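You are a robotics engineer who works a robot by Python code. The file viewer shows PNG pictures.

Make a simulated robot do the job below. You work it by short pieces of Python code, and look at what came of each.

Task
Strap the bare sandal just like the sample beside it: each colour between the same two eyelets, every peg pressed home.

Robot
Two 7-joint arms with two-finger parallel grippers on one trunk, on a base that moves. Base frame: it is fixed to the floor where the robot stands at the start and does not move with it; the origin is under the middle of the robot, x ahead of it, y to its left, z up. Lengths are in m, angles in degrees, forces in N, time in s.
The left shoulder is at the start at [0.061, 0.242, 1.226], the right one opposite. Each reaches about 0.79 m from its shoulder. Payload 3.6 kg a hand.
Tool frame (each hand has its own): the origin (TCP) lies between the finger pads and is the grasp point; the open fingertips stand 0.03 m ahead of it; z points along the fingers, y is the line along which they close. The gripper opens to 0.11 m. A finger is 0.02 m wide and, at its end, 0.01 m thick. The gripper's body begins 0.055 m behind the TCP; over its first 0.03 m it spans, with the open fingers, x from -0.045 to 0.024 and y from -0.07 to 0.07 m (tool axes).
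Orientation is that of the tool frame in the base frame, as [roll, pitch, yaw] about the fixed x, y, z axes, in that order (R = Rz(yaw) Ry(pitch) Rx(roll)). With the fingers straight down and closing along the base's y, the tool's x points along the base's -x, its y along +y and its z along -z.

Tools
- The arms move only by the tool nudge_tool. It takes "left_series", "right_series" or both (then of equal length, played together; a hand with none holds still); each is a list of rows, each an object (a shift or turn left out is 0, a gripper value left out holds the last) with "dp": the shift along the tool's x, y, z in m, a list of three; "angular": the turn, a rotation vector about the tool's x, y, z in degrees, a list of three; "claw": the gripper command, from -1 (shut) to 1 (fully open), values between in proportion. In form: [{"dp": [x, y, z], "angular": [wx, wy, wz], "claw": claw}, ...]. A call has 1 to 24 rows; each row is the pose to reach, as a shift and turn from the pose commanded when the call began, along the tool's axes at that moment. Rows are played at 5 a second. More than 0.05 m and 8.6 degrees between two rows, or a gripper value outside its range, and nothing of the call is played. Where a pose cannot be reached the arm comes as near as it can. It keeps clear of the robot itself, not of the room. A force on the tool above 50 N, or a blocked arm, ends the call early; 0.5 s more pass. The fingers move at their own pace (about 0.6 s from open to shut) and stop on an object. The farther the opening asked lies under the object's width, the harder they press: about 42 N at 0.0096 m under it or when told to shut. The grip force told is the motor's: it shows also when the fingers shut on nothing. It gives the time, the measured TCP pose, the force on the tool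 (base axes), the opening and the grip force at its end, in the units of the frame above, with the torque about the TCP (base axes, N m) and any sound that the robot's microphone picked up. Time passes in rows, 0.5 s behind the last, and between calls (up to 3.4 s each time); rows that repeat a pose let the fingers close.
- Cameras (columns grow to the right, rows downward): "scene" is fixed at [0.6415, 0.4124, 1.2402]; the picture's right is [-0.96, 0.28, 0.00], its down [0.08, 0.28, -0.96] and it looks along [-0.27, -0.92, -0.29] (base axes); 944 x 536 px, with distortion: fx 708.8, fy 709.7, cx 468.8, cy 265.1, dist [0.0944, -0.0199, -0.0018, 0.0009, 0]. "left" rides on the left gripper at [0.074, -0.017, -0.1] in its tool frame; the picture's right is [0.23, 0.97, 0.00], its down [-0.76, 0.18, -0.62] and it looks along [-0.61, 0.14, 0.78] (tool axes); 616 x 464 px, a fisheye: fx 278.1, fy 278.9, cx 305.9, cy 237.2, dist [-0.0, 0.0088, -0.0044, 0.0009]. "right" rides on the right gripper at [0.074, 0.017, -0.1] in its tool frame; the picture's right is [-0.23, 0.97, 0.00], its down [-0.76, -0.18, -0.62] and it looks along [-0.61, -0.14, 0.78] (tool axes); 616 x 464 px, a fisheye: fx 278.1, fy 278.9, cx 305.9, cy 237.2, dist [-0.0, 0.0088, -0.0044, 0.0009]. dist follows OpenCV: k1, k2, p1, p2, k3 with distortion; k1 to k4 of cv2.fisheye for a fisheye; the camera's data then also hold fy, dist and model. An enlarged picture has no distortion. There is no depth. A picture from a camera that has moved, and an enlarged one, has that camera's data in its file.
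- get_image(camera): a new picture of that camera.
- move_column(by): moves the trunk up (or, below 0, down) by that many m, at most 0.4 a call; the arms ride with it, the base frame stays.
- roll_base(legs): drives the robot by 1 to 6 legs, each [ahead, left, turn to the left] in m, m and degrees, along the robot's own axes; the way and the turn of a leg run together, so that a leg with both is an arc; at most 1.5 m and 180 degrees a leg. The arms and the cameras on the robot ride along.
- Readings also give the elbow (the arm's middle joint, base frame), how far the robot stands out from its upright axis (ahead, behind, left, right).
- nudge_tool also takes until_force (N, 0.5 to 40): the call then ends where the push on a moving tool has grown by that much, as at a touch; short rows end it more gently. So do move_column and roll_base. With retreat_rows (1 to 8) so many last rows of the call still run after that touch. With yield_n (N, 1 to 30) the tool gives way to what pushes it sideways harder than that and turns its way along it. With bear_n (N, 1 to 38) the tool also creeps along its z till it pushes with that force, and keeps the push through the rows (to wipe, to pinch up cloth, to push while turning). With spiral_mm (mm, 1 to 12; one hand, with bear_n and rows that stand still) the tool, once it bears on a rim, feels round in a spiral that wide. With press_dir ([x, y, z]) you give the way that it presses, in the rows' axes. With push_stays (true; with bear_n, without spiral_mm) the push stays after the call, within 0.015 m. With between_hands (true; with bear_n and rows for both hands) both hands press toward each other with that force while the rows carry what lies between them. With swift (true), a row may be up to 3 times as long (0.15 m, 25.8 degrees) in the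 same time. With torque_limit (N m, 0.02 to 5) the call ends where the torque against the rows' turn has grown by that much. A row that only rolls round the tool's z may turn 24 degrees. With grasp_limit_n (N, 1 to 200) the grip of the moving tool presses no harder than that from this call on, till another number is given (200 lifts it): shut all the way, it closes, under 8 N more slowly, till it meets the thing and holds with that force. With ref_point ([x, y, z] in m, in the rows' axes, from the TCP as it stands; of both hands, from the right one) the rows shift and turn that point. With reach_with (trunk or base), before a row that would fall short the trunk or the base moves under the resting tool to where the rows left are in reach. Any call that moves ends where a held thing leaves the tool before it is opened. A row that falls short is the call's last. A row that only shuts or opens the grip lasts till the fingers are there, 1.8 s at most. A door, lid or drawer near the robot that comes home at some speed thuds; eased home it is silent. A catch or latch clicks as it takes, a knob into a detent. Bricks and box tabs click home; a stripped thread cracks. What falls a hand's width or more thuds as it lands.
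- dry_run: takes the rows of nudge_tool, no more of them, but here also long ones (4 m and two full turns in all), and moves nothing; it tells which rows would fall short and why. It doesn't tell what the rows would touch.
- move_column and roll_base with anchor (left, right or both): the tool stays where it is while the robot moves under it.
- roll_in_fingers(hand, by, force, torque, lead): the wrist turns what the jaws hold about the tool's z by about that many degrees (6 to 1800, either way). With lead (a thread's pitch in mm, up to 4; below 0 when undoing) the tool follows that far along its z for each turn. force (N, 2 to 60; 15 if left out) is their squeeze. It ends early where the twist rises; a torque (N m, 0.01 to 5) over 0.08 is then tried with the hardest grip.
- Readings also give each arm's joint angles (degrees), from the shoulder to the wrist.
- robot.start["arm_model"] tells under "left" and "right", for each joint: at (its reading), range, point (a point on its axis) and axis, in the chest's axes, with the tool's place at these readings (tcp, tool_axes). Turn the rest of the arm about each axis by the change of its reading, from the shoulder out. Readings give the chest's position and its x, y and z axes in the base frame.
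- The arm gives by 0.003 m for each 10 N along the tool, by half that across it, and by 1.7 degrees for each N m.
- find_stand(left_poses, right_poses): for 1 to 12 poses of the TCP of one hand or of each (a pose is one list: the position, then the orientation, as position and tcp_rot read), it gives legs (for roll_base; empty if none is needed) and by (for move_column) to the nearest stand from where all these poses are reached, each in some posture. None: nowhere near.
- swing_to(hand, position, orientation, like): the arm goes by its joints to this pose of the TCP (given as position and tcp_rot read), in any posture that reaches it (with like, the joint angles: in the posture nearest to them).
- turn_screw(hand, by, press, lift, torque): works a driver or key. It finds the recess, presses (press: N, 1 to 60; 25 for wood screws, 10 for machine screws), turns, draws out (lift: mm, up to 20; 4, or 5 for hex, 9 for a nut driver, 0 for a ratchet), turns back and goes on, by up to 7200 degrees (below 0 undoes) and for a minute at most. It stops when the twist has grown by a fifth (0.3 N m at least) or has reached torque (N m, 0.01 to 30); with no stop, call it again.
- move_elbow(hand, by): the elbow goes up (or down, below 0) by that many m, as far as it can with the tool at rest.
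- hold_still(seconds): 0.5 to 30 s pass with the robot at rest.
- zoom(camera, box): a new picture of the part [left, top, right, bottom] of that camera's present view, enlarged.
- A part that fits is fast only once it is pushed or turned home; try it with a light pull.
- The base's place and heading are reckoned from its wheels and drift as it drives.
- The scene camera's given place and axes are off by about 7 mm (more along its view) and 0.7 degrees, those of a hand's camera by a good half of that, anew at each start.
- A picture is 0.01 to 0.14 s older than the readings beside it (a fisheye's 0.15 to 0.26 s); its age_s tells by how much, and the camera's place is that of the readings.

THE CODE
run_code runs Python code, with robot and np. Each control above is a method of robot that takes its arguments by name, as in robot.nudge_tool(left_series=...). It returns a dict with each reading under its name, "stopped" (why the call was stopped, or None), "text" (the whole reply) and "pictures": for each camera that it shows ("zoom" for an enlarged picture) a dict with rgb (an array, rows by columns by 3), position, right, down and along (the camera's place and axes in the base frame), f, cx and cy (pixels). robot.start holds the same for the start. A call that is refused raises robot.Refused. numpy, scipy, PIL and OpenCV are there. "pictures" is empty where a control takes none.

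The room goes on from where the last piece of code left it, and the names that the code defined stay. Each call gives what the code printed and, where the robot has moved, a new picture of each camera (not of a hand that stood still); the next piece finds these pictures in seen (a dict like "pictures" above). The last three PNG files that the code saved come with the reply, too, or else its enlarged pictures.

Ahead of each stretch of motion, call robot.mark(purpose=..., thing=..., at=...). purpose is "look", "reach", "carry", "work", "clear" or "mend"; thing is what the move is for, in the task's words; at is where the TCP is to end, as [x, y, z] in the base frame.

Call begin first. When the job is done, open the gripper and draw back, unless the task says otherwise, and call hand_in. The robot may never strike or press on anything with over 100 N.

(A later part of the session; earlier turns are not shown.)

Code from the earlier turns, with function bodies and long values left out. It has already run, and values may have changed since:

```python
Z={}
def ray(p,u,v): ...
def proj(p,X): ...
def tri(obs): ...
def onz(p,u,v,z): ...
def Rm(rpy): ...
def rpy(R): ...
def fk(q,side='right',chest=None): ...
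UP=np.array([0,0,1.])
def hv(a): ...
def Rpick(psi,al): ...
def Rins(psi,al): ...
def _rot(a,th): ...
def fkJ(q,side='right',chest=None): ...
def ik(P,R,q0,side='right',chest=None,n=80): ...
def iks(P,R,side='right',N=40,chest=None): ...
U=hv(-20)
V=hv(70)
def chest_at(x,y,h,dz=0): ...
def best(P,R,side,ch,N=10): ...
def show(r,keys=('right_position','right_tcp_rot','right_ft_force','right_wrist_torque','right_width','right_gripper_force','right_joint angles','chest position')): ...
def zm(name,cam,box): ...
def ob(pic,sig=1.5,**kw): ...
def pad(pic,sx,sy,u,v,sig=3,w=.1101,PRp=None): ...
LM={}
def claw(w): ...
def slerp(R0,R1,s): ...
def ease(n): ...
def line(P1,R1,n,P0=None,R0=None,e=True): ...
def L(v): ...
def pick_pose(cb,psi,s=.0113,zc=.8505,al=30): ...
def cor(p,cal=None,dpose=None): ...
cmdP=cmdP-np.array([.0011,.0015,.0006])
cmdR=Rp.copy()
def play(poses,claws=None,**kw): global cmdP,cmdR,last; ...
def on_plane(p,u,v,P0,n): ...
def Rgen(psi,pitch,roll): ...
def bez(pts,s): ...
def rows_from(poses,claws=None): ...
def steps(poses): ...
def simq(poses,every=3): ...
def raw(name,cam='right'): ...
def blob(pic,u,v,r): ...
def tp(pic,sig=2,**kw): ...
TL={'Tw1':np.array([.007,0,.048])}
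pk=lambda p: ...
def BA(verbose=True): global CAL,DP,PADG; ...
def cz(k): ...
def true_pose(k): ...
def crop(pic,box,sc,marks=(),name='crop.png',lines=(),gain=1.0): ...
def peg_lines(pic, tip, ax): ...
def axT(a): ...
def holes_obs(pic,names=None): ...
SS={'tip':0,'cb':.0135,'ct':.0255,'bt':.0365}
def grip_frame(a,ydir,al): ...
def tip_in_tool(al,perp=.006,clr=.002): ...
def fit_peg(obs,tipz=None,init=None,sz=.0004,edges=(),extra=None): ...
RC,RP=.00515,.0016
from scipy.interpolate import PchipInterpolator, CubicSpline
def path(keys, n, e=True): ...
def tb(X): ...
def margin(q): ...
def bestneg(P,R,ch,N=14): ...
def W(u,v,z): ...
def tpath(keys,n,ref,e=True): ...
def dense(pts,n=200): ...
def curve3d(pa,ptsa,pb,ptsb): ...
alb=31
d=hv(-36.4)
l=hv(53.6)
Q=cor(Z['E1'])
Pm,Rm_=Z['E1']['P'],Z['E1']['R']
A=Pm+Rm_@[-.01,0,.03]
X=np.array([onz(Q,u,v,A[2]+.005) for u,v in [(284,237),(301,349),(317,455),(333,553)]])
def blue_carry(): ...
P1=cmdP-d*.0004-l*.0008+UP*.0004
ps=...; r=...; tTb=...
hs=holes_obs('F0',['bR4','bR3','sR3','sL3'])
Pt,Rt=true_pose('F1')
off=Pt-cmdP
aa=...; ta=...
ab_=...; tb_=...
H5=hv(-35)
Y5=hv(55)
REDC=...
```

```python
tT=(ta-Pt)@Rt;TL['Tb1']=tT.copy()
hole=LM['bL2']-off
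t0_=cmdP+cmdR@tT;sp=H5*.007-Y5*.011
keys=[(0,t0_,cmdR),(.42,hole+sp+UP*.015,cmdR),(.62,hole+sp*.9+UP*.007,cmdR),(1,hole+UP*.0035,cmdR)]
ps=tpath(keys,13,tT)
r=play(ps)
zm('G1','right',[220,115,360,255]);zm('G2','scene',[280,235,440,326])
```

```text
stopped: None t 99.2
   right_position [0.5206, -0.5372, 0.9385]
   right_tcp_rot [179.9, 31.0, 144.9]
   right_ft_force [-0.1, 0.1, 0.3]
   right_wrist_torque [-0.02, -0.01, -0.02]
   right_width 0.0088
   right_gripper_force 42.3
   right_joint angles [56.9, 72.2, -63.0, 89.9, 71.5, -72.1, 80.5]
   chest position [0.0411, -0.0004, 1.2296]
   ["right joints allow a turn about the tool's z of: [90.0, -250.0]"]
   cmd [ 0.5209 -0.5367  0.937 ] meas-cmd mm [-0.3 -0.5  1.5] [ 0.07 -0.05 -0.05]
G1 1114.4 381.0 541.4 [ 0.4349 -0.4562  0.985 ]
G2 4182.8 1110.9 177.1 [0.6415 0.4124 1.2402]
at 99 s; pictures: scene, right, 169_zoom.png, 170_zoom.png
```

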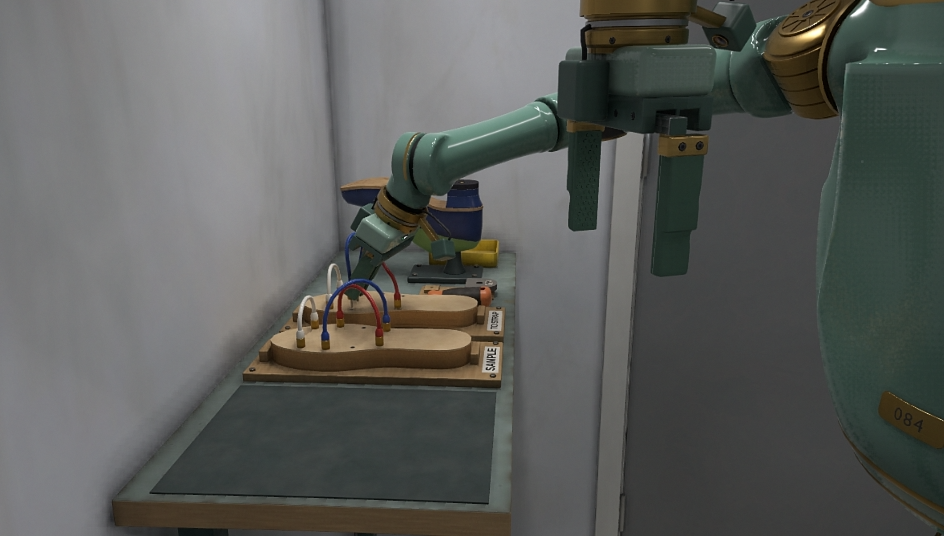

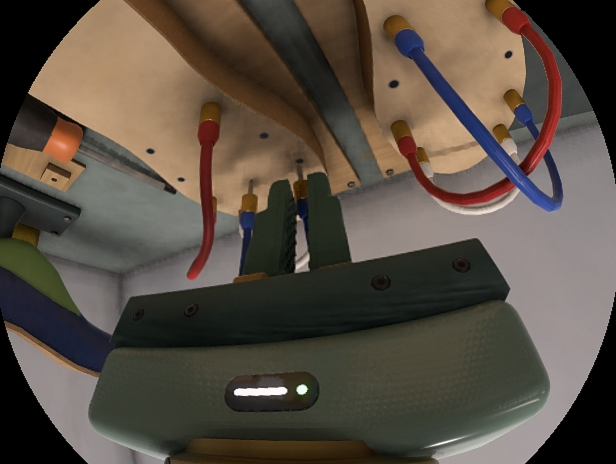

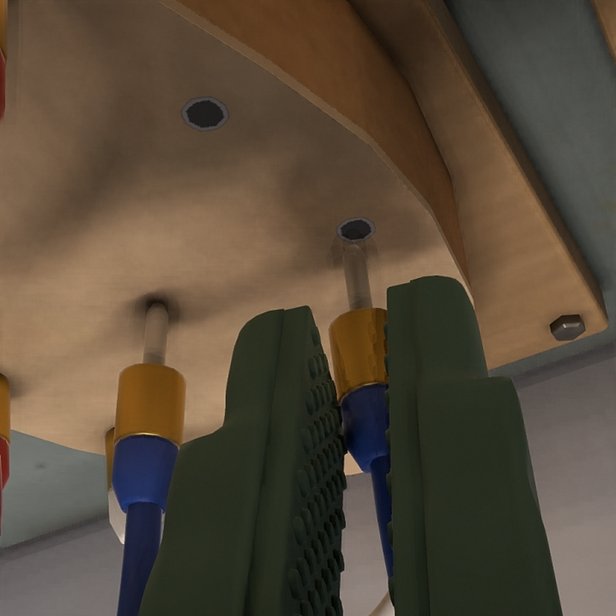

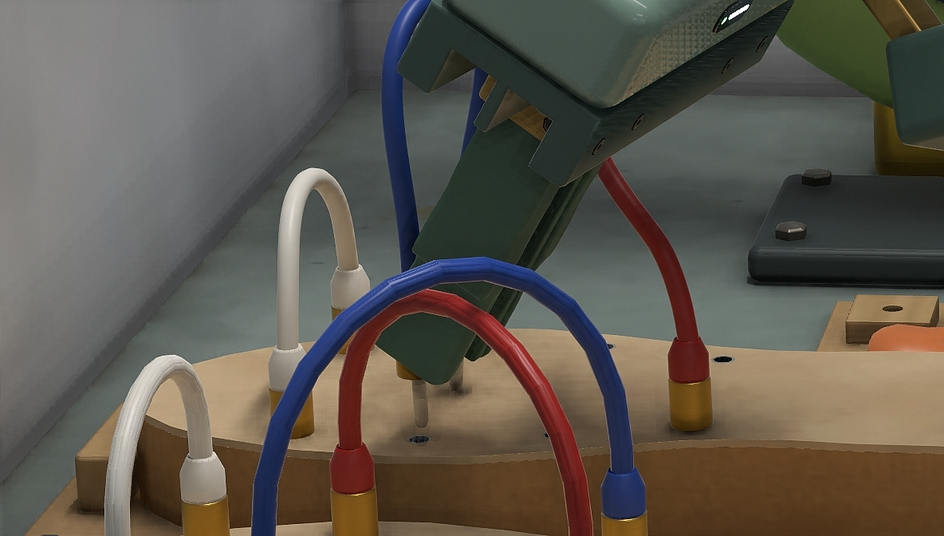

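```python
raw('G0')
ob('G1',1,bL3=(205.5,113.5),bL2=(355.5,229.5));ob('G1',1.5,boltBtoeL=(567,328));ob('G2',.8,bL2=(419,439))
hs=holes_obs('G0',['bR4','bR3','sR3','sL3']);ob('G0',.5,**hs)
tp('F1',1.5,Tb1=(367,347));tp('G1',2,Tb1=(353.5,244));tp('G2',1.,Tb1=(421.3,427.5))
BA(False)
Pt,Rt=true_pose('G1');tipW=Pt+Rt@TL['Tb1'];e=LM['bL2']-tipW;print('true-cmd',Pt-cmdP,TL['Tb1'],'hole-tip',e,e@H5,e@Y5)
crop('G2',(390,365,455,455),8,proj(cz('G2'),np.array([tipW,LM['bL2'],[*tipW[:2],LM['bL2'][2]]])),'G2.png',(),1.6)
crop('G1',(310,205,400,330),6,proj(cz('G1'),np.array([tipW,LM['bL2'],[*tipW[:2],LM['bL2'][2]]])),'G1.png',(),1.7)
```

```text
scene [-7.9 -1.4 -0.1] [0.17 0.29 0.23]
right [ 2.1  4.4 -5.9] [0.12 0.03 0.41]
left [-4.  -0.4 -6.6] [ 0.14 -0.08  0.18]
pad [0.0098 0.0008 0.0293] cost 94.3911825776663 575
  big ('a4', 'pad', 1, 1, 3) [6.7428 4.1268]
  big ('c2', 'pad', -1, 1, 3) [10.4628  1.3434]
  big ('t2', 'Tr1', 453.5, 360, 1.2) [-0.9692 -2.7081]
true-cmd [-0.0005 -0.0013  0.0013] [ 0.0083 -0.      0.05  ] hole-tip [ 0.0007  0.0002 -0.0029] 0.0004721160516615974 0.0005576693440929033
at 99 s; pictures: G2.png, G1.png
```

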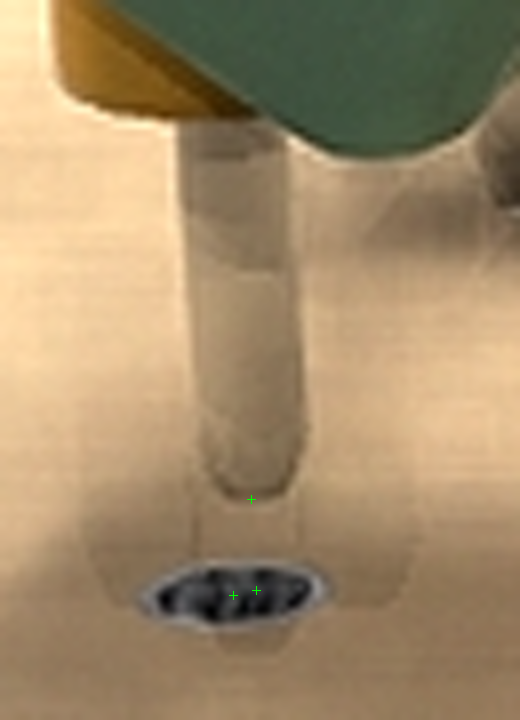

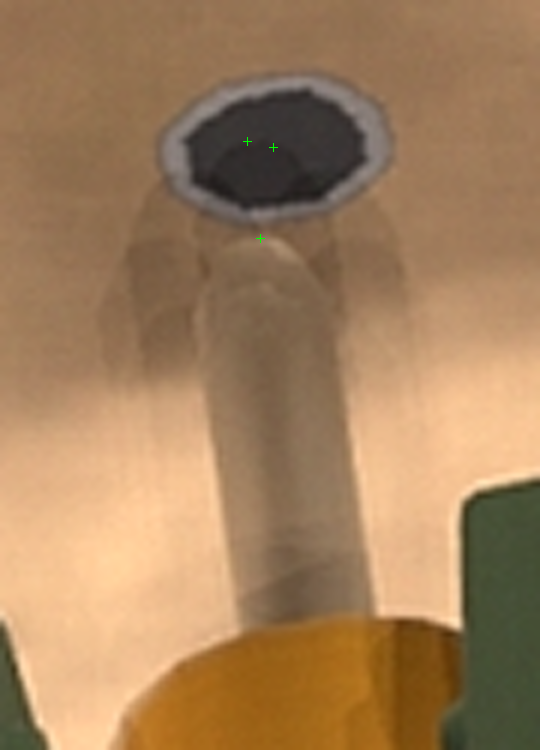

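```python
tb_,ab_=fit_peg([('G1','tip',157,306,2),('G1','cb',152,383,3),('G1','ct',149,448,3),('G1','bt',143,505,4),('G2','tip',457,390,1.5)],.8882,init=np.r_[LM['bL2']-Y5*.03,0,0,-1],
   edges=[('G2',-RP,449.5,374,.0003),('G2',RP,463.5,374,.0003)])
print('second tip rel hole h,y',(tb_-LM['bL2'])@H5,(tb_-LM['bL2'])@Y5,'axis',ab_@H5,ab_@Y5)
zm('G3','right',[215,160,305,250])
```

```text
tip [ 0.5228 -0.5811  0.8883] axis [ 0.0949  0.0362 -0.9948] res [-0.3 -0.   0.  -1.7 -0.3 -0.7  0.3  1.7 -0.9 -0.4 -0.5  0.3  0.3 -0. ]
second tip rel hole h,y 0.007554021097398892 -0.03459601026350956 axis 0.05699352220601616 0.08412340639531163
G3 1784.2 621.6 528.4 [ 0.4349 -0.4562  0.985 ]
at 99 s; pictures: 172_zoom.png
```

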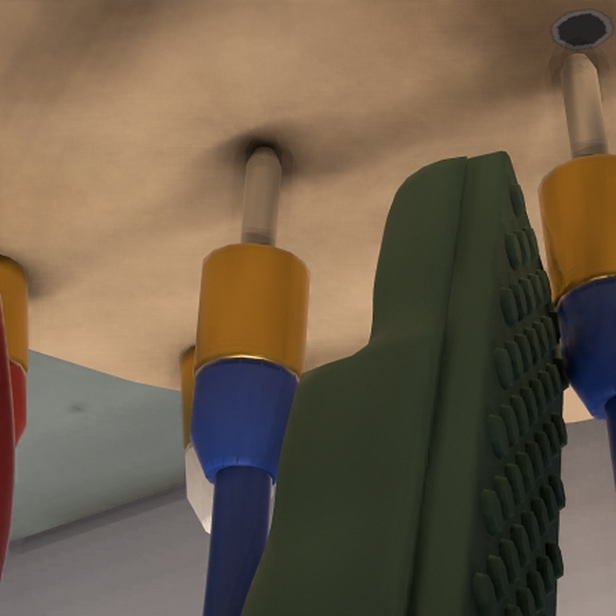

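```python
P1=cmdP+np.array([.0006,.0002,0])
robot.mark(purpose='work',thing='blue strap, press the first peg home',at=L(P1-UP*.0165))
ps=[(P1-UP*.0003,cmdR)]+[(P1-UP*z,cmdR) for z in np.arange(.0015,.0265,.002)]
r=play(ps,until_force=22)
print('tip',(np.array(r['right_position'])+Rm(r['right_tcp_rot'])@TL['Tb1'])-LM['bL2'])
zm('H1','right',[185,130,335,280]);zm('H2','scene',[280,235,440,326])
```

```text
stopped: None t 102.2
   right_position [0.5204, -0.5372, 0.9196]
   right_tcp_rot [179.9, 31.9, 144.8]
   right_ft_force [-2.5, 0.5, 15.5]
   right_wrist_torque [-0.19, -0.17, 0.0]
   right_width 0.0088
   right_gripper_force 41.7
   right_joint angles [54.9, 70.9, -63.4, 88.1, 68.1, -68.8, 80.8]
   chest position [0.0391, 0.0013, 1.2297]
   ["right joints allow a turn about the tool's z of: [90.0, -250.0]", 'heard: snap']
   cmd [ 0.5215 -0.5365  0.9115] meas-cmd mm [-1.1 -0.7  8.1] [-0.45 -0.79 -0.15]
tip [-0.0001  0.0001 -0.0155]
H1 1024.4 502.7 445.4 [ 0.4365 -0.456   0.9647]
H2 4182.8 1110.9 177.1 [0.6415 0.4124 1.2402]
at 103 s; pictures: scene, right, 174_zoom.png, 175_zoom.png
```

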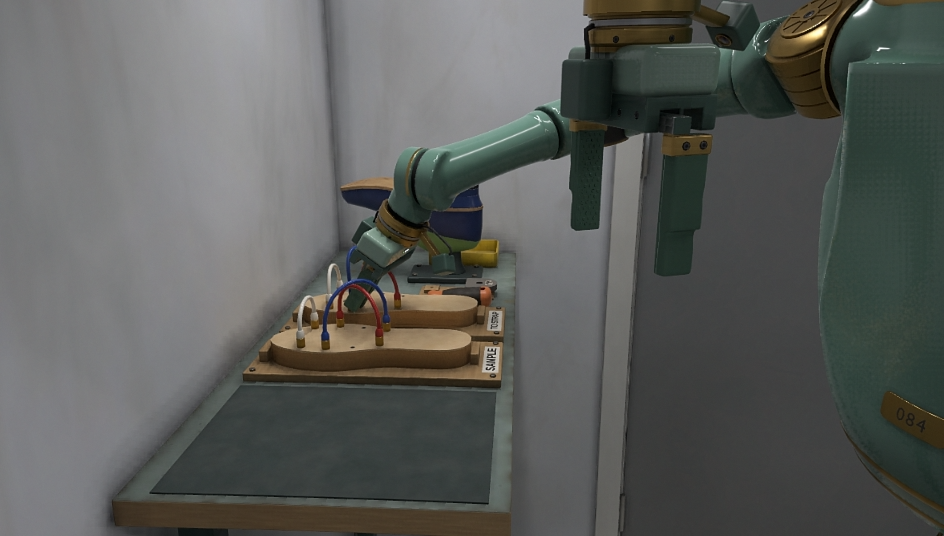

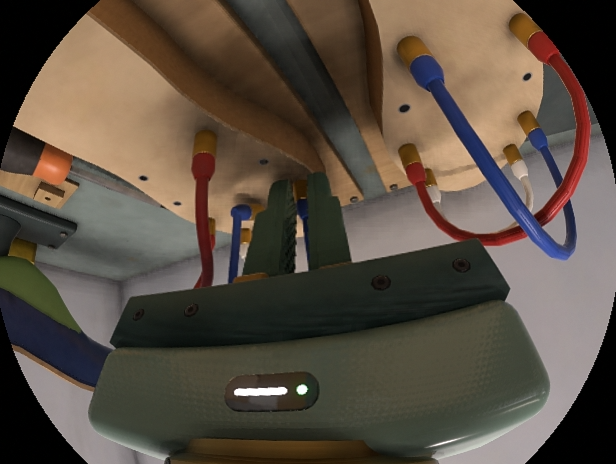

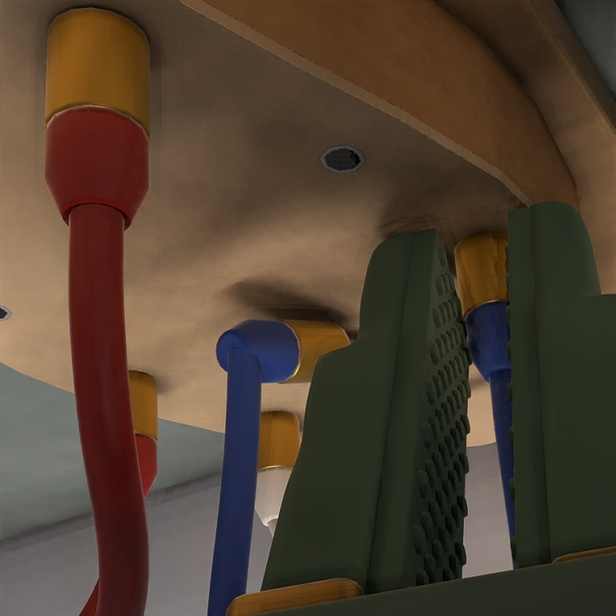

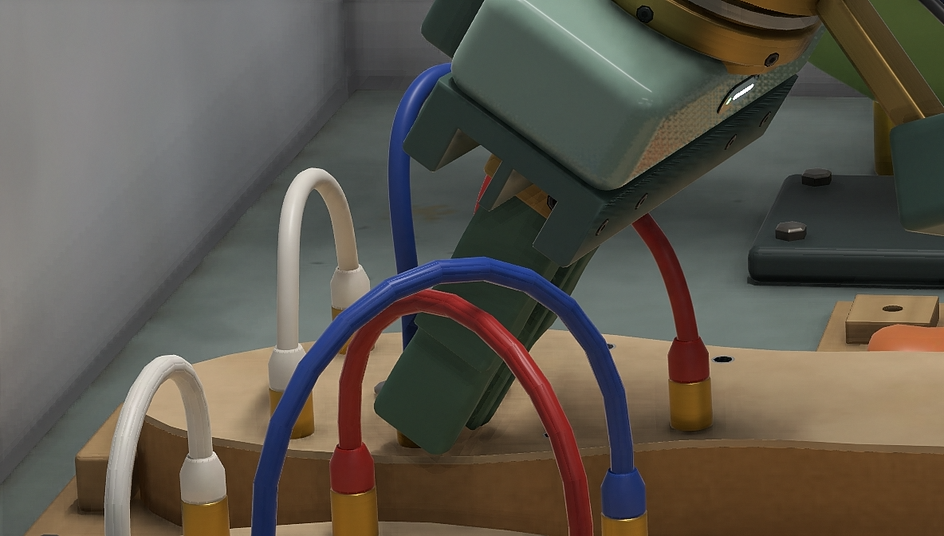

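```python
raw('H0');ob('H1',1,bL3=(343,158.5));hs=holes_obs('H0',['bR4','bR3','sR3','sL3']);ob('H0',.5,**hs);BA(False)
tc,ac=fit_peg([('H1','bt',236,349,3),('H1','ct',282,351,4),('H2','tip',376,388,3)],.8895,sz=.0006,init=np.r_[LM['bL2']+H5*.02-Y5*.012,(H5*.6+Y5*.7-UP*.34)],
   edges=[('H1',RC,300,320,.0004),('H1',-RC,290,383,.0004)],extra=lambda t,a:[(a[2]+.335)/.02])
neck=tc-ac*.036
print('tip',tb(tc),'neck',tb(neck),'axis',tb(ac),'rel',(neck-LM['bL2'])@H5,(neck-LM['bL2'])@Y5)
crop('H1',(190,280,400,420),4,proj(cz('H1'),np.array([tc-ac*s for s in SS.values()]+[neck+UP*.01,neck+UP*.02])),'H1.png',peg_lines('H1',tc,ac),1.6)
```

```text
scene [-8.  -1.4 -0.1] [0.17 0.3  0.23]
right [ 2.1  4.5 -5.9] [0.13 0.03 0.41]
left [-4.  -0.4 -6.6] [ 0.14 -0.08  0.18]
pad [0.0098 0.0008 0.0293] cost 96.79605989948749 589
  big ('a4', 'pad', 1, 1, 3) [6.7603 4.1797]
  big ('c2', 'pad', -1, 1, 3) [10.4743  1.2912]
  big ('t2', 'Tr1', 453.5, 360, 1.2) [-0.9762 -2.7182]
tip [ 0.5414 -0.5849  0.8891] axis [ 0.9168 -0.2487 -0.3123] res [ 0.1  0.4  0.3  0.1  0.8  0.3  0.1  0.2 -0.6  1.1  0. ]
tip [ 0.7088 -0.3644  0.8891] neck [ 0.6747 -0.3673  0.9004] axis [ 0.9466  0.0798 -0.3123] rel -0.0071356938613673345 -0.03854200391238343
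at 103 s; pictures: H1.png
```

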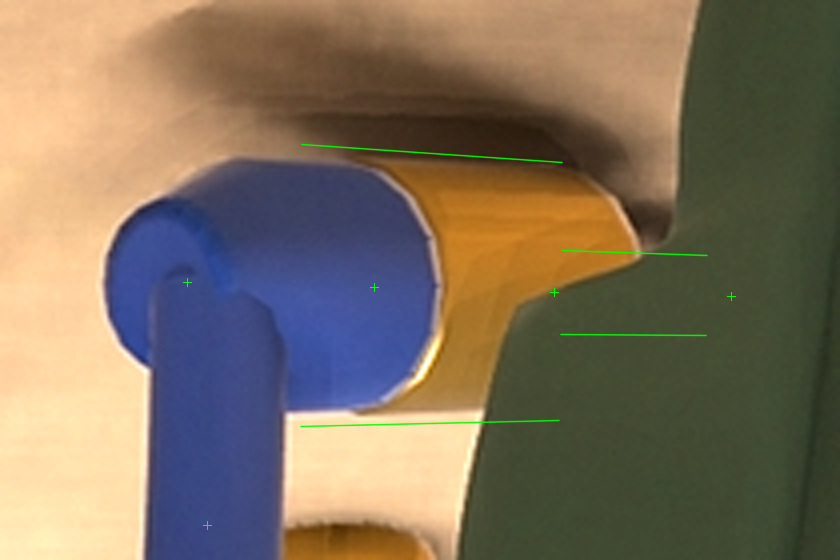

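```python
ZS=LM['bL2'][2]
def dens3(pts,n=40):
    pts=np.array(pts,float);s=np.r_[0,np.cumsum(np.linalg.norm(np.diff(pts,axis=0),axis=1))];return CubicSpline(s,pts)(np.linspace(0,s[-1],n))
def arch(a,b,h,n=40):
    t=np.linspace(0,np.pi,n);return np.array([a+(b-a)*(1-np.cos(x))/2+UP*(.023+(h-.023)*np.sin(x)) for x in t])
def post(a): return np.array([a+UP*z for z in np.linspace(0,.02,6)])
dS=LM['sL3']-LM['bL3']
OBST={'red':(dens3(list(REDC)+[W(.6667,-.397,.9513),W(.678,-.404,.942),W(.687,-.406,.926),W(.6907,-.4061,.911)]),.0026),
 'white':(arch(LM['bL1'],LM['bR1'],.062),.0026),'pegs':(np.vstack([post(LM[n]) for n in('bL1','bR1','bL4','bR2')]),.0052),
 'sblue':(arch(LM['bL2']+dS,LM['bR4']+dS,.079),.003),'sred':(arch(LM['bL4']+dS,LM['bR2']+dS,.07),.003),'swhite':(arch(LM['bL1']+dS,LM['bR1']+dS,.06),.003),
 'L2':(post(LM['bL2']),.0052),'leg1':(np.array([LM['bL2']+UP*z for z in np.linspace(.023,.08,12)]),.0026),'leg2':(np.array([neck+UP*z for z in np.linspace(0,.06,14)]),.0026)}
def boxes(w):
    B={}
    for sg,n in((1,'+'),(-1,'-')):
        y=sorted([sg*w/2,sg*(w/2+.0105)]);B['tip'+n]=([-.0102,y[0],.004],[.0102,y[1],.030])
        y=sorted([sg*w/2,sg*(w/2+.015)]);B['fin'+n]=([-.0115,y[0],-.055],[.0115,y[1],.004])
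    B['body']=([-.022,-.06,-.11],[.024,.06,-.055]);B['box']=([-.045,-.022,-.095],[-.02,.022,-.055]);B['cam']=([.06,0,-.133],[.098,.036,-.092])
    return B
def clear(P,R,w,skip=(),lim=.006):
    out=[]
    for on,(pts,rad) in OBST.items():
        if on in skip: continue
        q=(pts-P)@R
        for bn,(lo,hi) in boxes(w).items():
            dd=np.maximum(np.array(lo)-q,q-np.array(hi));dist=np.linalg.norm(np.maximum(dd,0),axis=1)+np.minimum(dd.max(1),0)-rad
            if dist.min()<lim: out.append(f'{on}/{bn}:{dist.min()*1e3:.0f}')
    return out
XT=np.array([-.0045,0,.03])
for hd in (-45,-52,-58,-65):
    for be in (26,33,40):
        R=Rins(hd-20,be);P=neck+UP*.0065-R@XT
        print(hd,be,clear(P,R,.014,skip=('leg2',),lim=.012))
```

```text
-45 26 ['red/fin-:-8']
-45 33 ['red/fin-:-8']
-45 40 ['red/fin-:-8']
-52 26 ['red/fin-:-5', 'leg1/fin+:10']
-52 33 ['red/fin-:-5', 'leg1/fin+:10']
-52 40 ['red/fin-:-5', 'sred/body:12', 'leg1/fin+:10']
-58 26 ['red/fin-:-3', 'L2/tip+:11', 'leg1/fin+:8']
-58 33 ['red/fin-:-3', 'sblue/cam:9', 'L2/tip+:11', 'leg1/fin+:8']
-58 40 ['red/fin-:-3', 'sblue/cam:3', 'sred/body:11', 'sred/cam:8', 'L2/tip+:10', 'L2/fin+:11', 'leg1/fin+:8']
-65 26 ['red/fin-:-2', 'sblue/cam:8', 'L2/tip+:9', 'L2/fin+:12', 'leg1/tip+:10', 'leg1/fin+:6']
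-65 33 ['red/fin-:-1', 'sblue/cam:-1', 'sred/cam:4', 'L2/tip+:9', 'L2/fin+:9', 'leg1/tip+:10', 'leg1/fin+:6']
-65 40 ['red/fin-:0', 'sblue/cam:-2', 'sred/cam:-7', 'L2/tip+:8', 'L2/fin+:7', 'leg1/tip+:10', 'leg1/fin+:6']
at 103 s; pictures: none, as the robot has not moved
```

```python
Rq=Rins(-78,29);H6=hv(-78);Y6=hv(12)
off=np.array([-.0003,-.0008,.0012])
Pw=cmdP+UP*.0105
x0=Pw+cmdR@XT;x1=neck+UP*.008-H6*.013+Y6*.002-off
keys=[(0,x0,cmdR),(.36,x0-H5*.02+UP*.009,slerp(cmdR,Rq,.15)),(.72,x1-H6*.011+Y6*.004+UP*.004,slerp(cmdR,Rq,.9)),(1,x1,Rq)]
ps=tpath(keys,13,XT);print(steps([(Pw,cmdR)]+ps))
for P,R in ps: print(clear(P+off,R,.015))
```

```text
(np.float64(0.010499999999999954), np.float64(10.809198349735599))
['L2/tip+:3', 'L2/tip-:2', 'leg1/tip+:6', 'leg1/tip-:4']
['L2/tip+:4', 'L2/tip-:1', 'leg1/tip-:4']
['L2/tip+:5', 'L2/tip-:2', 'leg1/tip-:5']
['L2/tip-:6']
[]
[]
[]
['red/fin-:5', 'L2/tip+:5', 'leg1/tip+:5']
['red/fin-:3', 'L2/tip+:6']
['red/fin-:1', 'leg1/fin+:6']
['red/fin-:-0', 'leg1/fin+:6']
['red/fin-:-1', 'leg1/fin+:6']
['red/fin-:-1', 'leg1/fin+:6']
at 103 s; pictures: none, as the robot has not moved
```

```python
P0=cmdP.copy()
robot.mark(purpose='clear',thing='blue strap, first peg',at=L(Pw))
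r=play([(P0+UP*.0045,cmdR),(P0+UP*.009,cmdR),(P0+UP*.0095,cmdR),(Pw,cmdR)],[-1.,-1.,claw(.017),claw(.017)])
keys=[(0,x0,cmdR),(.3,x0-H5*.02+UP*.009,slerp(cmdR,Rq,.06)),(.75,x1-H6*.011+Y6*.003+UP*.004,slerp(cmdR,Rq,.9)),(1,x1,Rq)]
ps=tpath(keys,16,XT);print(steps(ps))
robot.mark(purpose='reach',thing='blue strap, just above its second peg',at=L(neck+UP*.0065-Rq@XT))
r=play(ps,[claw(.017)]*6+[claw(.0135)]*10)
zm('I1','right',[235,125,385,275]);zm('I2','scene',[290,235,450,326])
```

```text
stopped: None t 105.0
   right_position [0.5223, -0.5353, 0.9226]
   right_tcp_rot [-179.8, 30.9, 144.9]
   right_ft_force [0.1, 0.2, -0.3]
   right_wrist_torque [-0.03, -0.02, -0.05]
   right_width 0.017
   right_gripper_force 0.0
   right_joint angles [55.7, 70.7, -63.2, 88.1, 69.6, -70.6, 80.6]
   chest position [0.0415, 0.0, 1.23]
   ["right joints allow a turn about the tool's z of: [90.0, -250.0]"]
   cmd [ 0.5215 -0.5365  0.922 ] meas-cmd mm [0.8 1.2 0.6] [-0.08  0.18 -0.2 ]
(np.float64(0.005204347737517323), np.float64(7.837688511738004))
stopped: None t 108.8
   right_position [0.503, -0.5449, 0.9318]
   right_tcp_rot [180.0, 29.0, 102.2]
   right_ft_force [0.0, 0.4, 0.0]
   right_wrist_torque [-0.03, -0.03, 0.02]
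   right_width 0.0131
   right_gripper_force 0.1
   right_joint angles [60.2, 62.6, -62.0, 82.1, 78.5, -103.8, 129.6]
   chest position [0.0414, 0.0001, 1.23]
   ["right joints allow a turn about the tool's z of: [40.0, -300.0]"]
   cmd [ 0.5041 -0.5439  0.9312] meas-cmd mm [-1.1 -1.   0.6] [-0.  -0.   0.2]
I1 1052.0 290.1 464.6 [ 0.4954 -0.4289  0.9824]
I2 4182.8 1052.3 177.1 [0.6415 0.4124 1.2402]
at 109 s; pictures: scene, right, 179_zoom.png, 180_zoom.png
```

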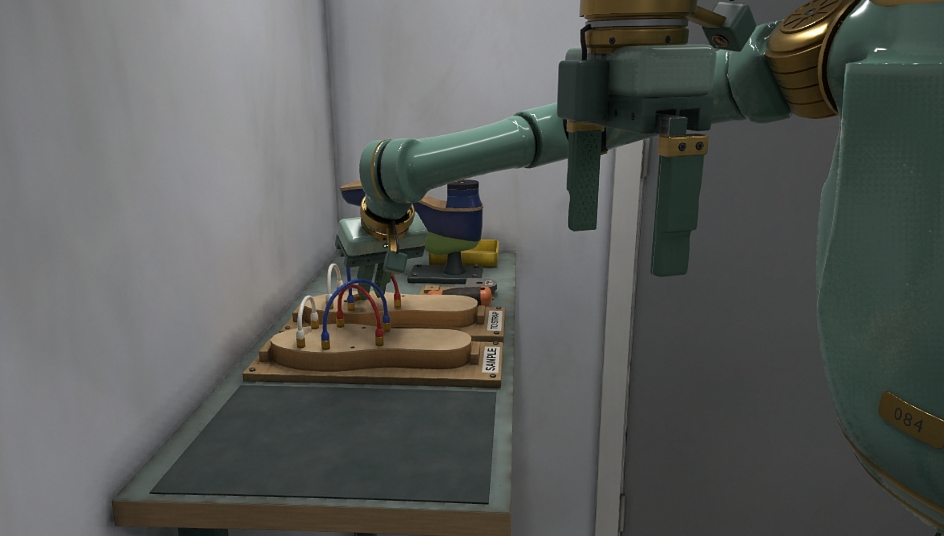

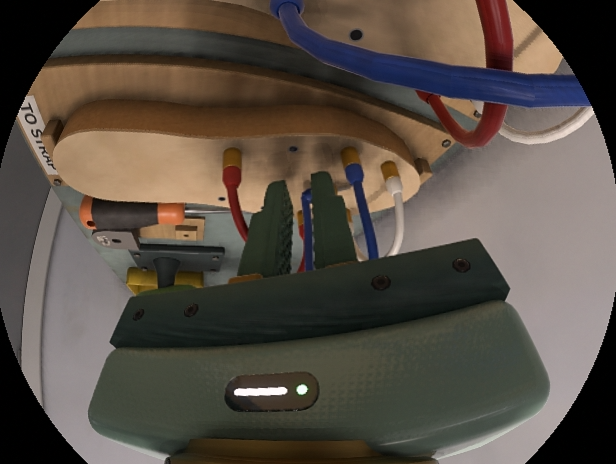

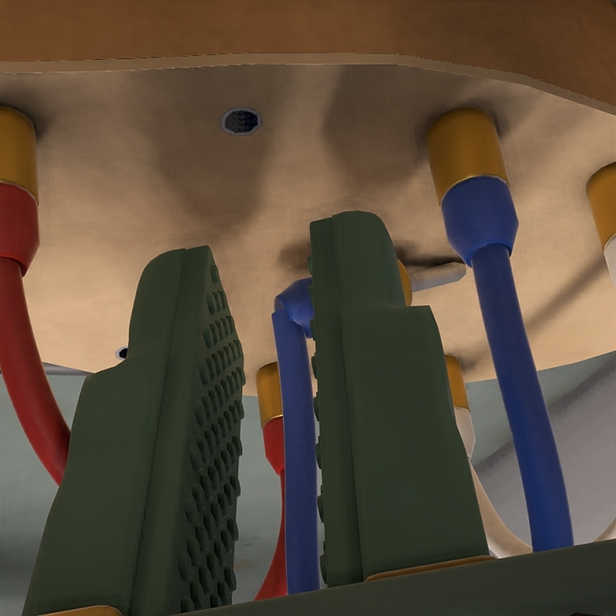

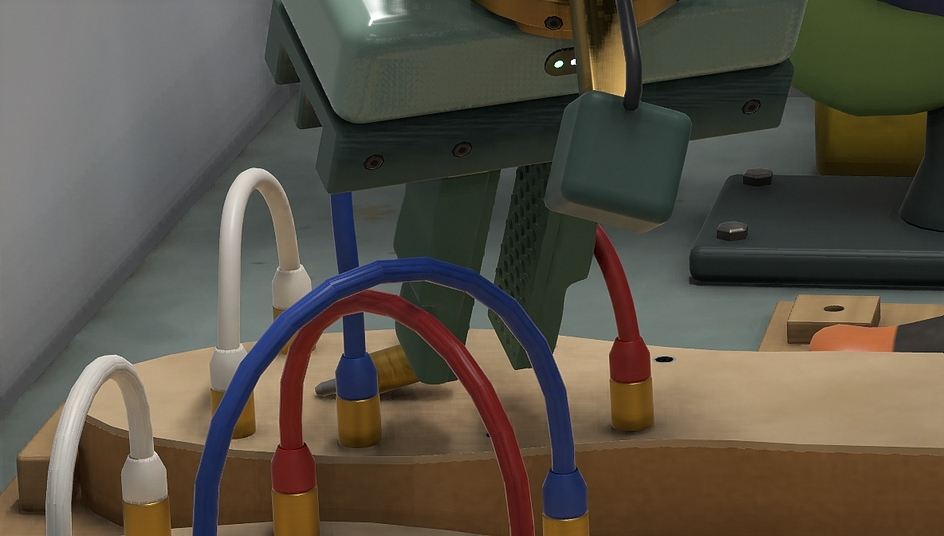

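```python
raw('I0');ob('I1',1,bL3=(240.5,121));hs=holes_obs('I0',['sR3']);print(hs);ob('I0',.6,**hs);ob('I0',.7,boltBtoeL=(446,143),bR4=(221,199));BA(False)
Pt,Rt=true_pose('I1');off=Pt-cmdP;print('off',off)
tc,ac=fit_peg([('H1','bt',236,349,3),('H1','ct',282,351,4),('I2','tip',316,389,2),('I1','tip',467,270,2),('I1','bt',285,314,4)],.8895,sz=.0006,init=np.r_[tc,ac],
   edges=[('H1',RC,300,320,.0004),('H1',-RC,290,383,.0004)])
neck=tc-ac*.036;print('neck',tb(neck),'tip',tb(tc))
cv_=curve3d('I1',[(290,322),(293,350),(298,400),(300,460),(301,530)],'H1',[(243,355),(242,400),(239,460),(234,530),(229,600)])
print(np.stack([(cv_-neck)@H6,(cv_-neck)@Y6,(cv_-neck)[:,2]],1)*1e3)
print('neck in tool',(neck-Pt)@Rt)
```

```text
{}
scene [-8.2 -1.5 -0.1] [0.17 0.32 0.23]
right [ 2.1  4.5 -6. ] [0.14 0.03 0.43]
left [-3.9 -0.3 -6.7] [ 0.14 -0.08  0.2 ]
pad [0.0099 0.0008 0.0292] cost 100.77076704656452 601
  big ('c2', 'pad', -1, 1, 3) [10.4929  1.3976]
  big ('t2', 'Tr1', 453.5, 360, 1.2) [-0.9905 -2.7553]
off [ 0.0001 -0.0009  0.0007]
tip [ 0.5429 -0.5834  0.8896] axis [ 0.9449 -0.1767 -0.2755] res [ 0.1 -0.2  1.2 -0.1 -1.3  0.5 -0.5  0.4 -1.6  1.4 -0.3 -0.2  0.1 -0. ]
neck [ 0.6756 -0.3681  0.8995] tip [ 0.7097 -0.3625  0.8896]
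[[ 1.6011  1.1829 -0.0599]
 [ 1.9117  0.9949  5.1968]
 [ 2.8486  0.5715 13.8932]
 [ 3.0401 -0.4478 24.4043]
 [ 3.0419 -1.7416 35.9797]]
neck in tool [-0.0127 -0.0023  0.0441]
at 109 s; pictures: none, as the robot has not moved
```

```python
cpt=neck+H6*.002+Y6*.0009+UP*.0065
x1=cpt+Y6*.0012-off
ps=line(x1-Rq@XT,Rq,5)
print(clear(ps[-1][0]+off,Rq,.0135,skip=('leg2',)))
r=play(ps,until_force=4)
if not r['stopped']:
    r=play([(cmdP,cmdR)],[-1.])
zm('J1','right',[245,135,365,255]);zm('J2','scene',[290,235,450,326])
```

```text
['red/fin-:-1']
stopped: None t 110.3
   right_position [0.5076, -0.5606, 0.9294]
   right_tcp_rot [179.9, 29.1, 102.4]
   right_ft_force [-0.6, 0.6, -0.9]
   right_wrist_torque [0.04, -0.01, 0.03]
   right_width 0.0131
   right_gripper_force 0.0
   right_joint angles [60.3, 62.3, -61.5, 78.3, 77.2, -101.2, 125.4]
   chest position [0.0414, 0.0002, 1.23]
   ["right joints allow a turn about the tool's z of: [40.0, -300.0]"]
   cmd [ 0.5074 -0.5596  0.9294] meas-cmd mm [ 0.2 -1.   0. ] [-0.08 -0.11  0.45]
stopped: None t 111.2
   right_position [0.5073, -0.5604, 0.9299]
   right_tcp_rot [-180.0, 29.0, 102.1]
   right_ft_force [0.5, -0.4, -0.1]
   right_wrist_torque [0.01, 0.0, -0.02]
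   right_width 0.004
   right_gripper_force 41.9
   right_joint angles [60.4, 62.3, -61.4, 78.4, 77.4, -101.5, 125.7]
   chest position [0.0414, 0.0, 1.23]
   ["right joints allow a turn about the tool's z of: [40.0, -300.0]"]
   cmd [ 0.5074 -0.5596  0.9294] meas-cmd mm [-0.1 -0.8  0.5] [-0.   0.   0.1]
J1 1340.9 312.8 526.0 [ 0.4997 -0.4447  0.9805]
J2 4182.8 1052.3 177.1 [0.6415 0.4124 1.2402]
at 111 s; pictures: scene, right, 184_zoom.png, 185_zoom.png
```

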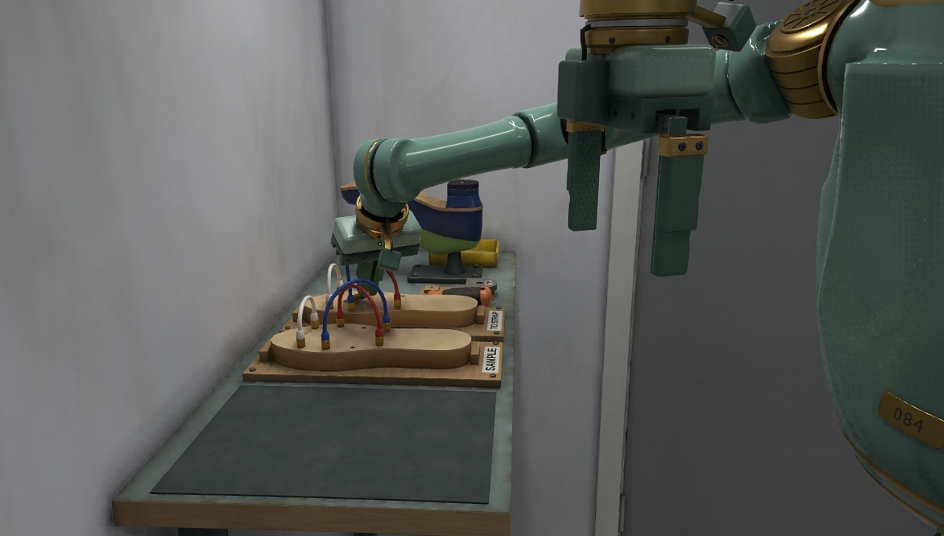

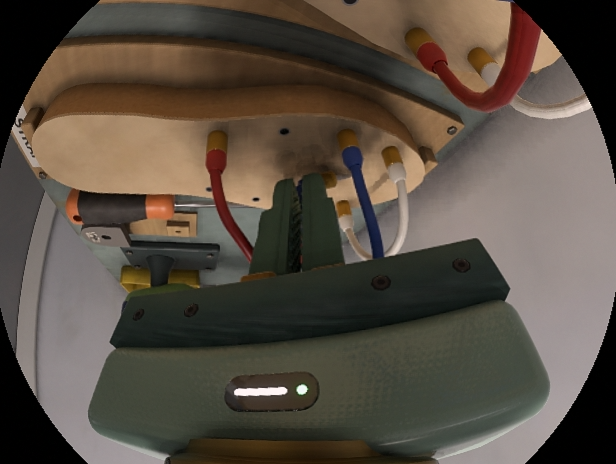

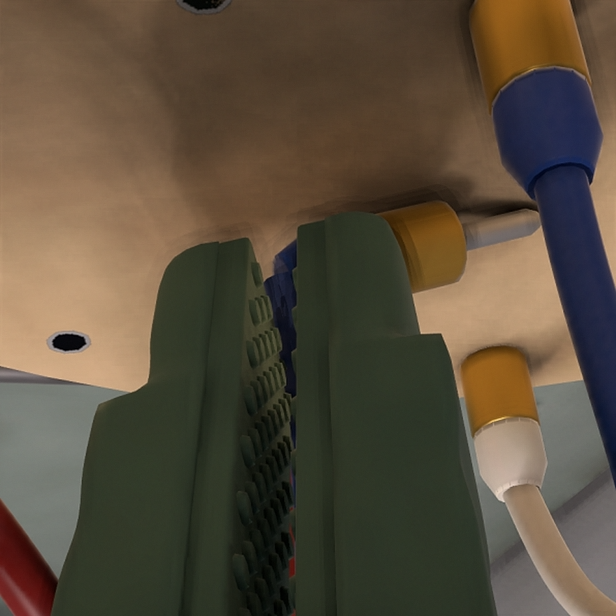

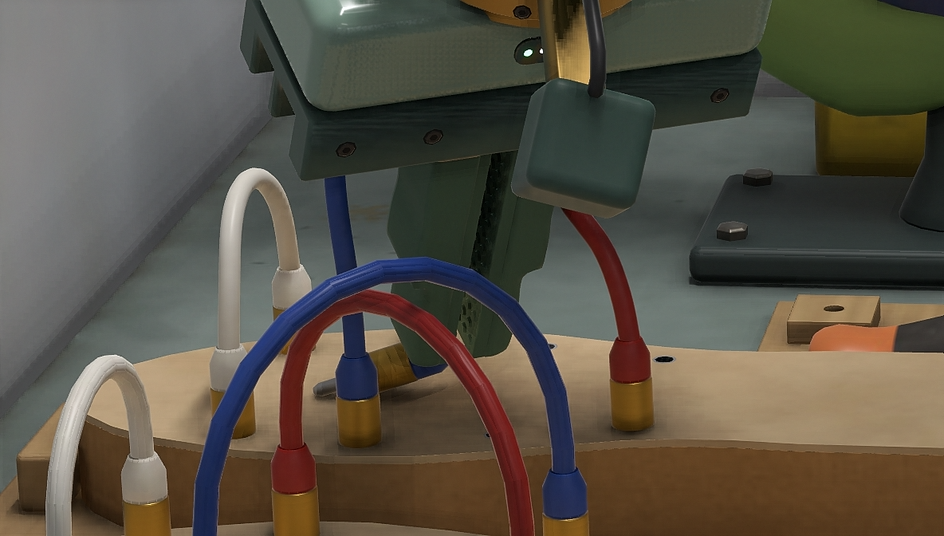

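```python
D2=cz('D2');pts=np.array([onz(D2,u,v,z) for u,v,z in [(432,303,.857),(520,317,.857),(620,340,.857),(700,370,.8575),(740,410,.858),(715,450,.861),(640,465,.864),(540,466,.864),(420,455,.861),(285,428,.858)]])
q=dens3(pts,200);print('blue length',np.linalg.norm(np.diff(q,axis=0),axis=1).sum())
nT=cmdR.T@(neck+H6*.0016-off-cmdP);nT[1]=0;print(nT)
Rt1=Rins(-20-40,29)
n0=cmdP+cmdR@nT
keys=[(0,n0,cmdR),(.3,n0+UP*.026+Y6*.005-H6*.002,cmdR),(.68,W(.673,-.356,.957)-off,slerp(cmdR,Rt1,.2)),(1,W(.662,-.356,.983)-off,Rt1)]
ps=tpath(keys,12,nT);print(steps(ps))
for P,R in ps: print(clear(P+off,R,.004,skip=('leg2','leg1')),end=' ')
robot.mark(purpose='carry',thing='blue strap, second peg over the red strap to the right rear eyelet',at=L(LM['bR4']+UP*.0225-Rins(-45,29)@nT))
r=play(ps,until_force=5)
zm('K1','right',[200,60,420,280]);zm('K2','scene',[290,205,450,296])
```

```text
blue length 0.16789345267647965
[-0.001   0.      0.0355]
(np.float64(0.011634406382869677), np.float64(4.659902576697324))
['red/fin-:4'] ['red/fin-:6'] [] [] [] [] [] [] [] [] [] [] stopped: None t 115.5
   right_position [0.4916, -0.5432, 1.0142]
   right_tcp_rot [-179.7, 29.0, 120.0]
   right_ft_force [1.0, -0.6, -0.9]
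   right_wrist_torque [0.01, -0.02, -0.01]
   right_width 0.004
   right_gripper_force 41.8
   right_joint angles [65.5, 73.5, -60.0, 95.5, 85.6, -104.0, 113.1]
   chest position [0.0419, -0.0003, 1.2295]
   ["right joints allow a turn about the tool's z of: [60.0, -280.0]"]
   cmd [ 0.4911 -0.5444  1.0129] meas-cmd mm [0.5 1.2 1.3] [-0.13  0.23 -0.15]
K1 629.3 294.8 504.8 [ 0.4497 -0.4364  1.0644]
K2 4182.8 1052.0 353.8 [0.6415 0.4124 1.2402]
at 116 s; pictures: scene, right, 188_zoom.png, 189_zoom.png
```

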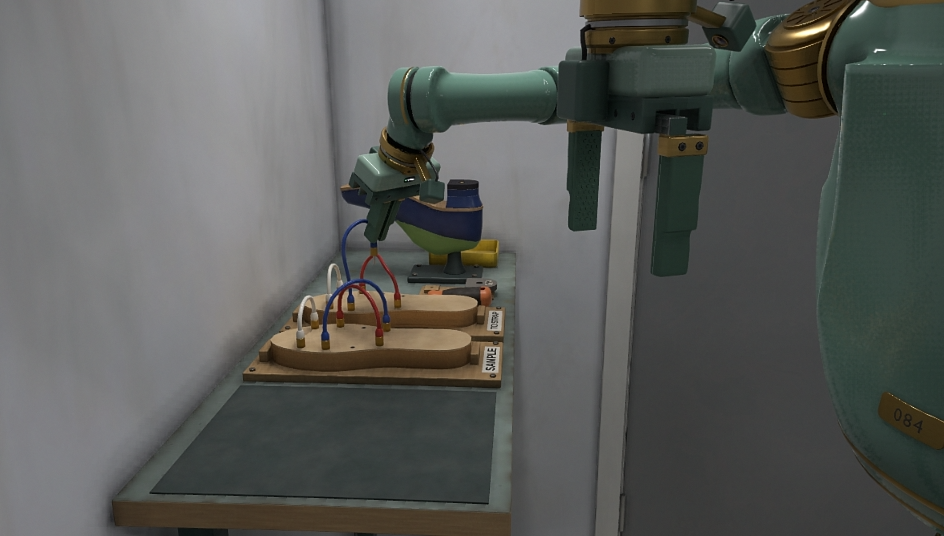

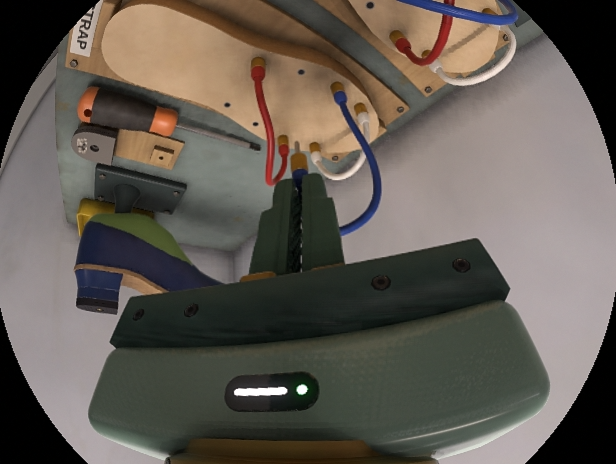

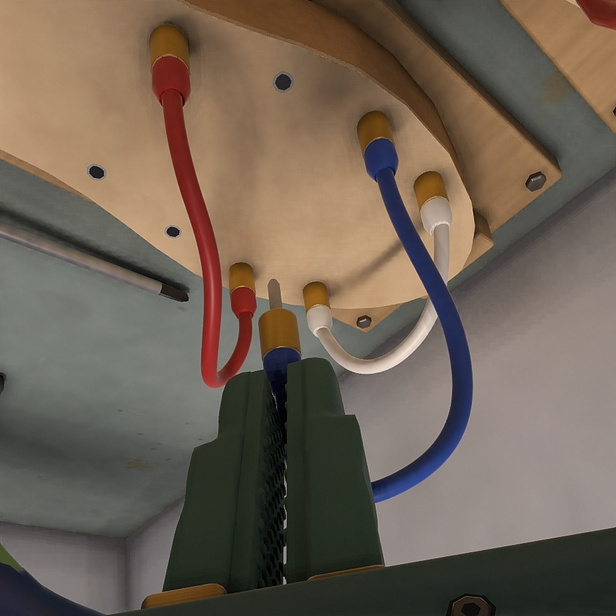

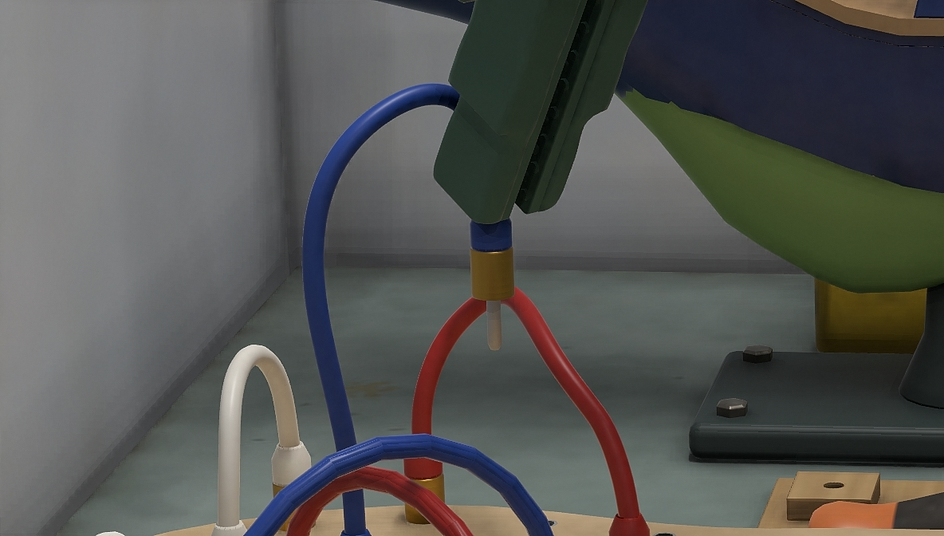

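```python
raw('K0');hs=holes_obs('K1',['bL3','bR4','bR3']);print(hs);ob('K1',.8,**hs);BA(False)
Pt,Rt=true_pose('K1');off=Pt-cmdP;print('off',off)
td,ad=fit_peg([('K1','tip',273.5,280,1.5),('K1','cb',278,321,3),('K1','ct',281,357,3),('K2','tip',495,350.5,1),('K2','cb',493,295,1.5),('K2','ct',492,247,2)],init=np.r_[Pt+Rt@nT-UP*.036,0,0,-1])
tT=(td-Pt)@Rt;print(tb(td),tT)
Rt2=Rins(-20-25,29)
t0_=cmdP+cmdR@tT
keys=[(0,t0_,cmdR),(.24,W(.644,-.3605,.9505)-off,slerp(cmdR,Rt2,.3)),(.52,W(.629,-.382,.940)-off,slerp(cmdR,Rt2,.75)),(.78,LM['bR4']+UP*.028-off,Rt2),(1,LM['bR4']+UP*.008-off,Rt2)]
ps=tpath(keys,14,tT);print(steps(ps))
for P,R in ps: print(clear(P+off,R,.004,skip=('leg2','leg1')),end=' ')
r=play(ps,until_force=5)
zm('L1','right',[235,100,365,230]);zm('L2','scene',[320,225,480,316])
```

```text
{'bL3': (283.04, 81.59), 'bR4': (96.18, 171.78), 'bR3': (172.66, 231.33)}
scene [-8.1 -1.5  0. ] [0.16 0.31 0.22]
right [ 2.1  4.4 -5.9] [0.12 0.03 0.43]
left [-4.  -0.4 -6.6] [ 0.14 -0.08  0.19]
pad [0.0098 0.0008 0.0292] cost 103.90581604094217 613
  big ('a4', 'pad', 1, 1, 3) [6.6193 4.2058]
  big ('c2', 'pad', -1, 1, 3) [10.4331  1.3601]
  big ('t2', 'Tr1', 453.5, 360, 1.2) [-0.9813 -2.7162]
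off [0.0005 0.0003 0.0021]
tip [ 0.4995 -0.557   0.9496] axis [ 0.0165  0.0276 -0.9995] res [-0.3 -0.5 -0.4 -0.4 -0.1  0.3 -0.3 -0.7  0.   0.5 -0.2  0.2  0. ]
[ 0.6599 -0.3525  0.9496] [0.0186 0.0008 0.0644]
(np.float64(0.012506334404981102), np.float64(2.682171971794855))
[] [] [] [] [] [] [] [] [] [] [] [] [] [] stopped: None t 120.5
   right_position [0.4434, -0.5731, 0.9602]
   right_tcp_rot [-179.9, 29.1, 135.1]
   right_ft_force [-0.4, 0.5, -0.1]
   right_wrist_torque [0.03, -0.01, -0.02]
   right_width 0.004
   right_gripper_force 41.9
   right_joint angles [53.9, 86.4, -63.6, 101.3, 76.5, -73.5, 90.9]
   chest position [0.0417, -0.0003, 1.2296]
   ["right joints allow a turn about the tool's z of: [80.0, -260.0]"]
   cmd [ 0.4424 -0.5743  0.9595] meas-cmd mm [1.  1.2 0.7] [-0.13 -0.01  0.05]
L1 1177.4 337.0 646.3 [ 0.3749 -0.4817  1.0104]
L2 4182.8 876.4 236.0 [0.6415 0.4124 1.2402]
at 121 s; pictures: scene, right, 192_zoom.png, 193_zoom.png
```

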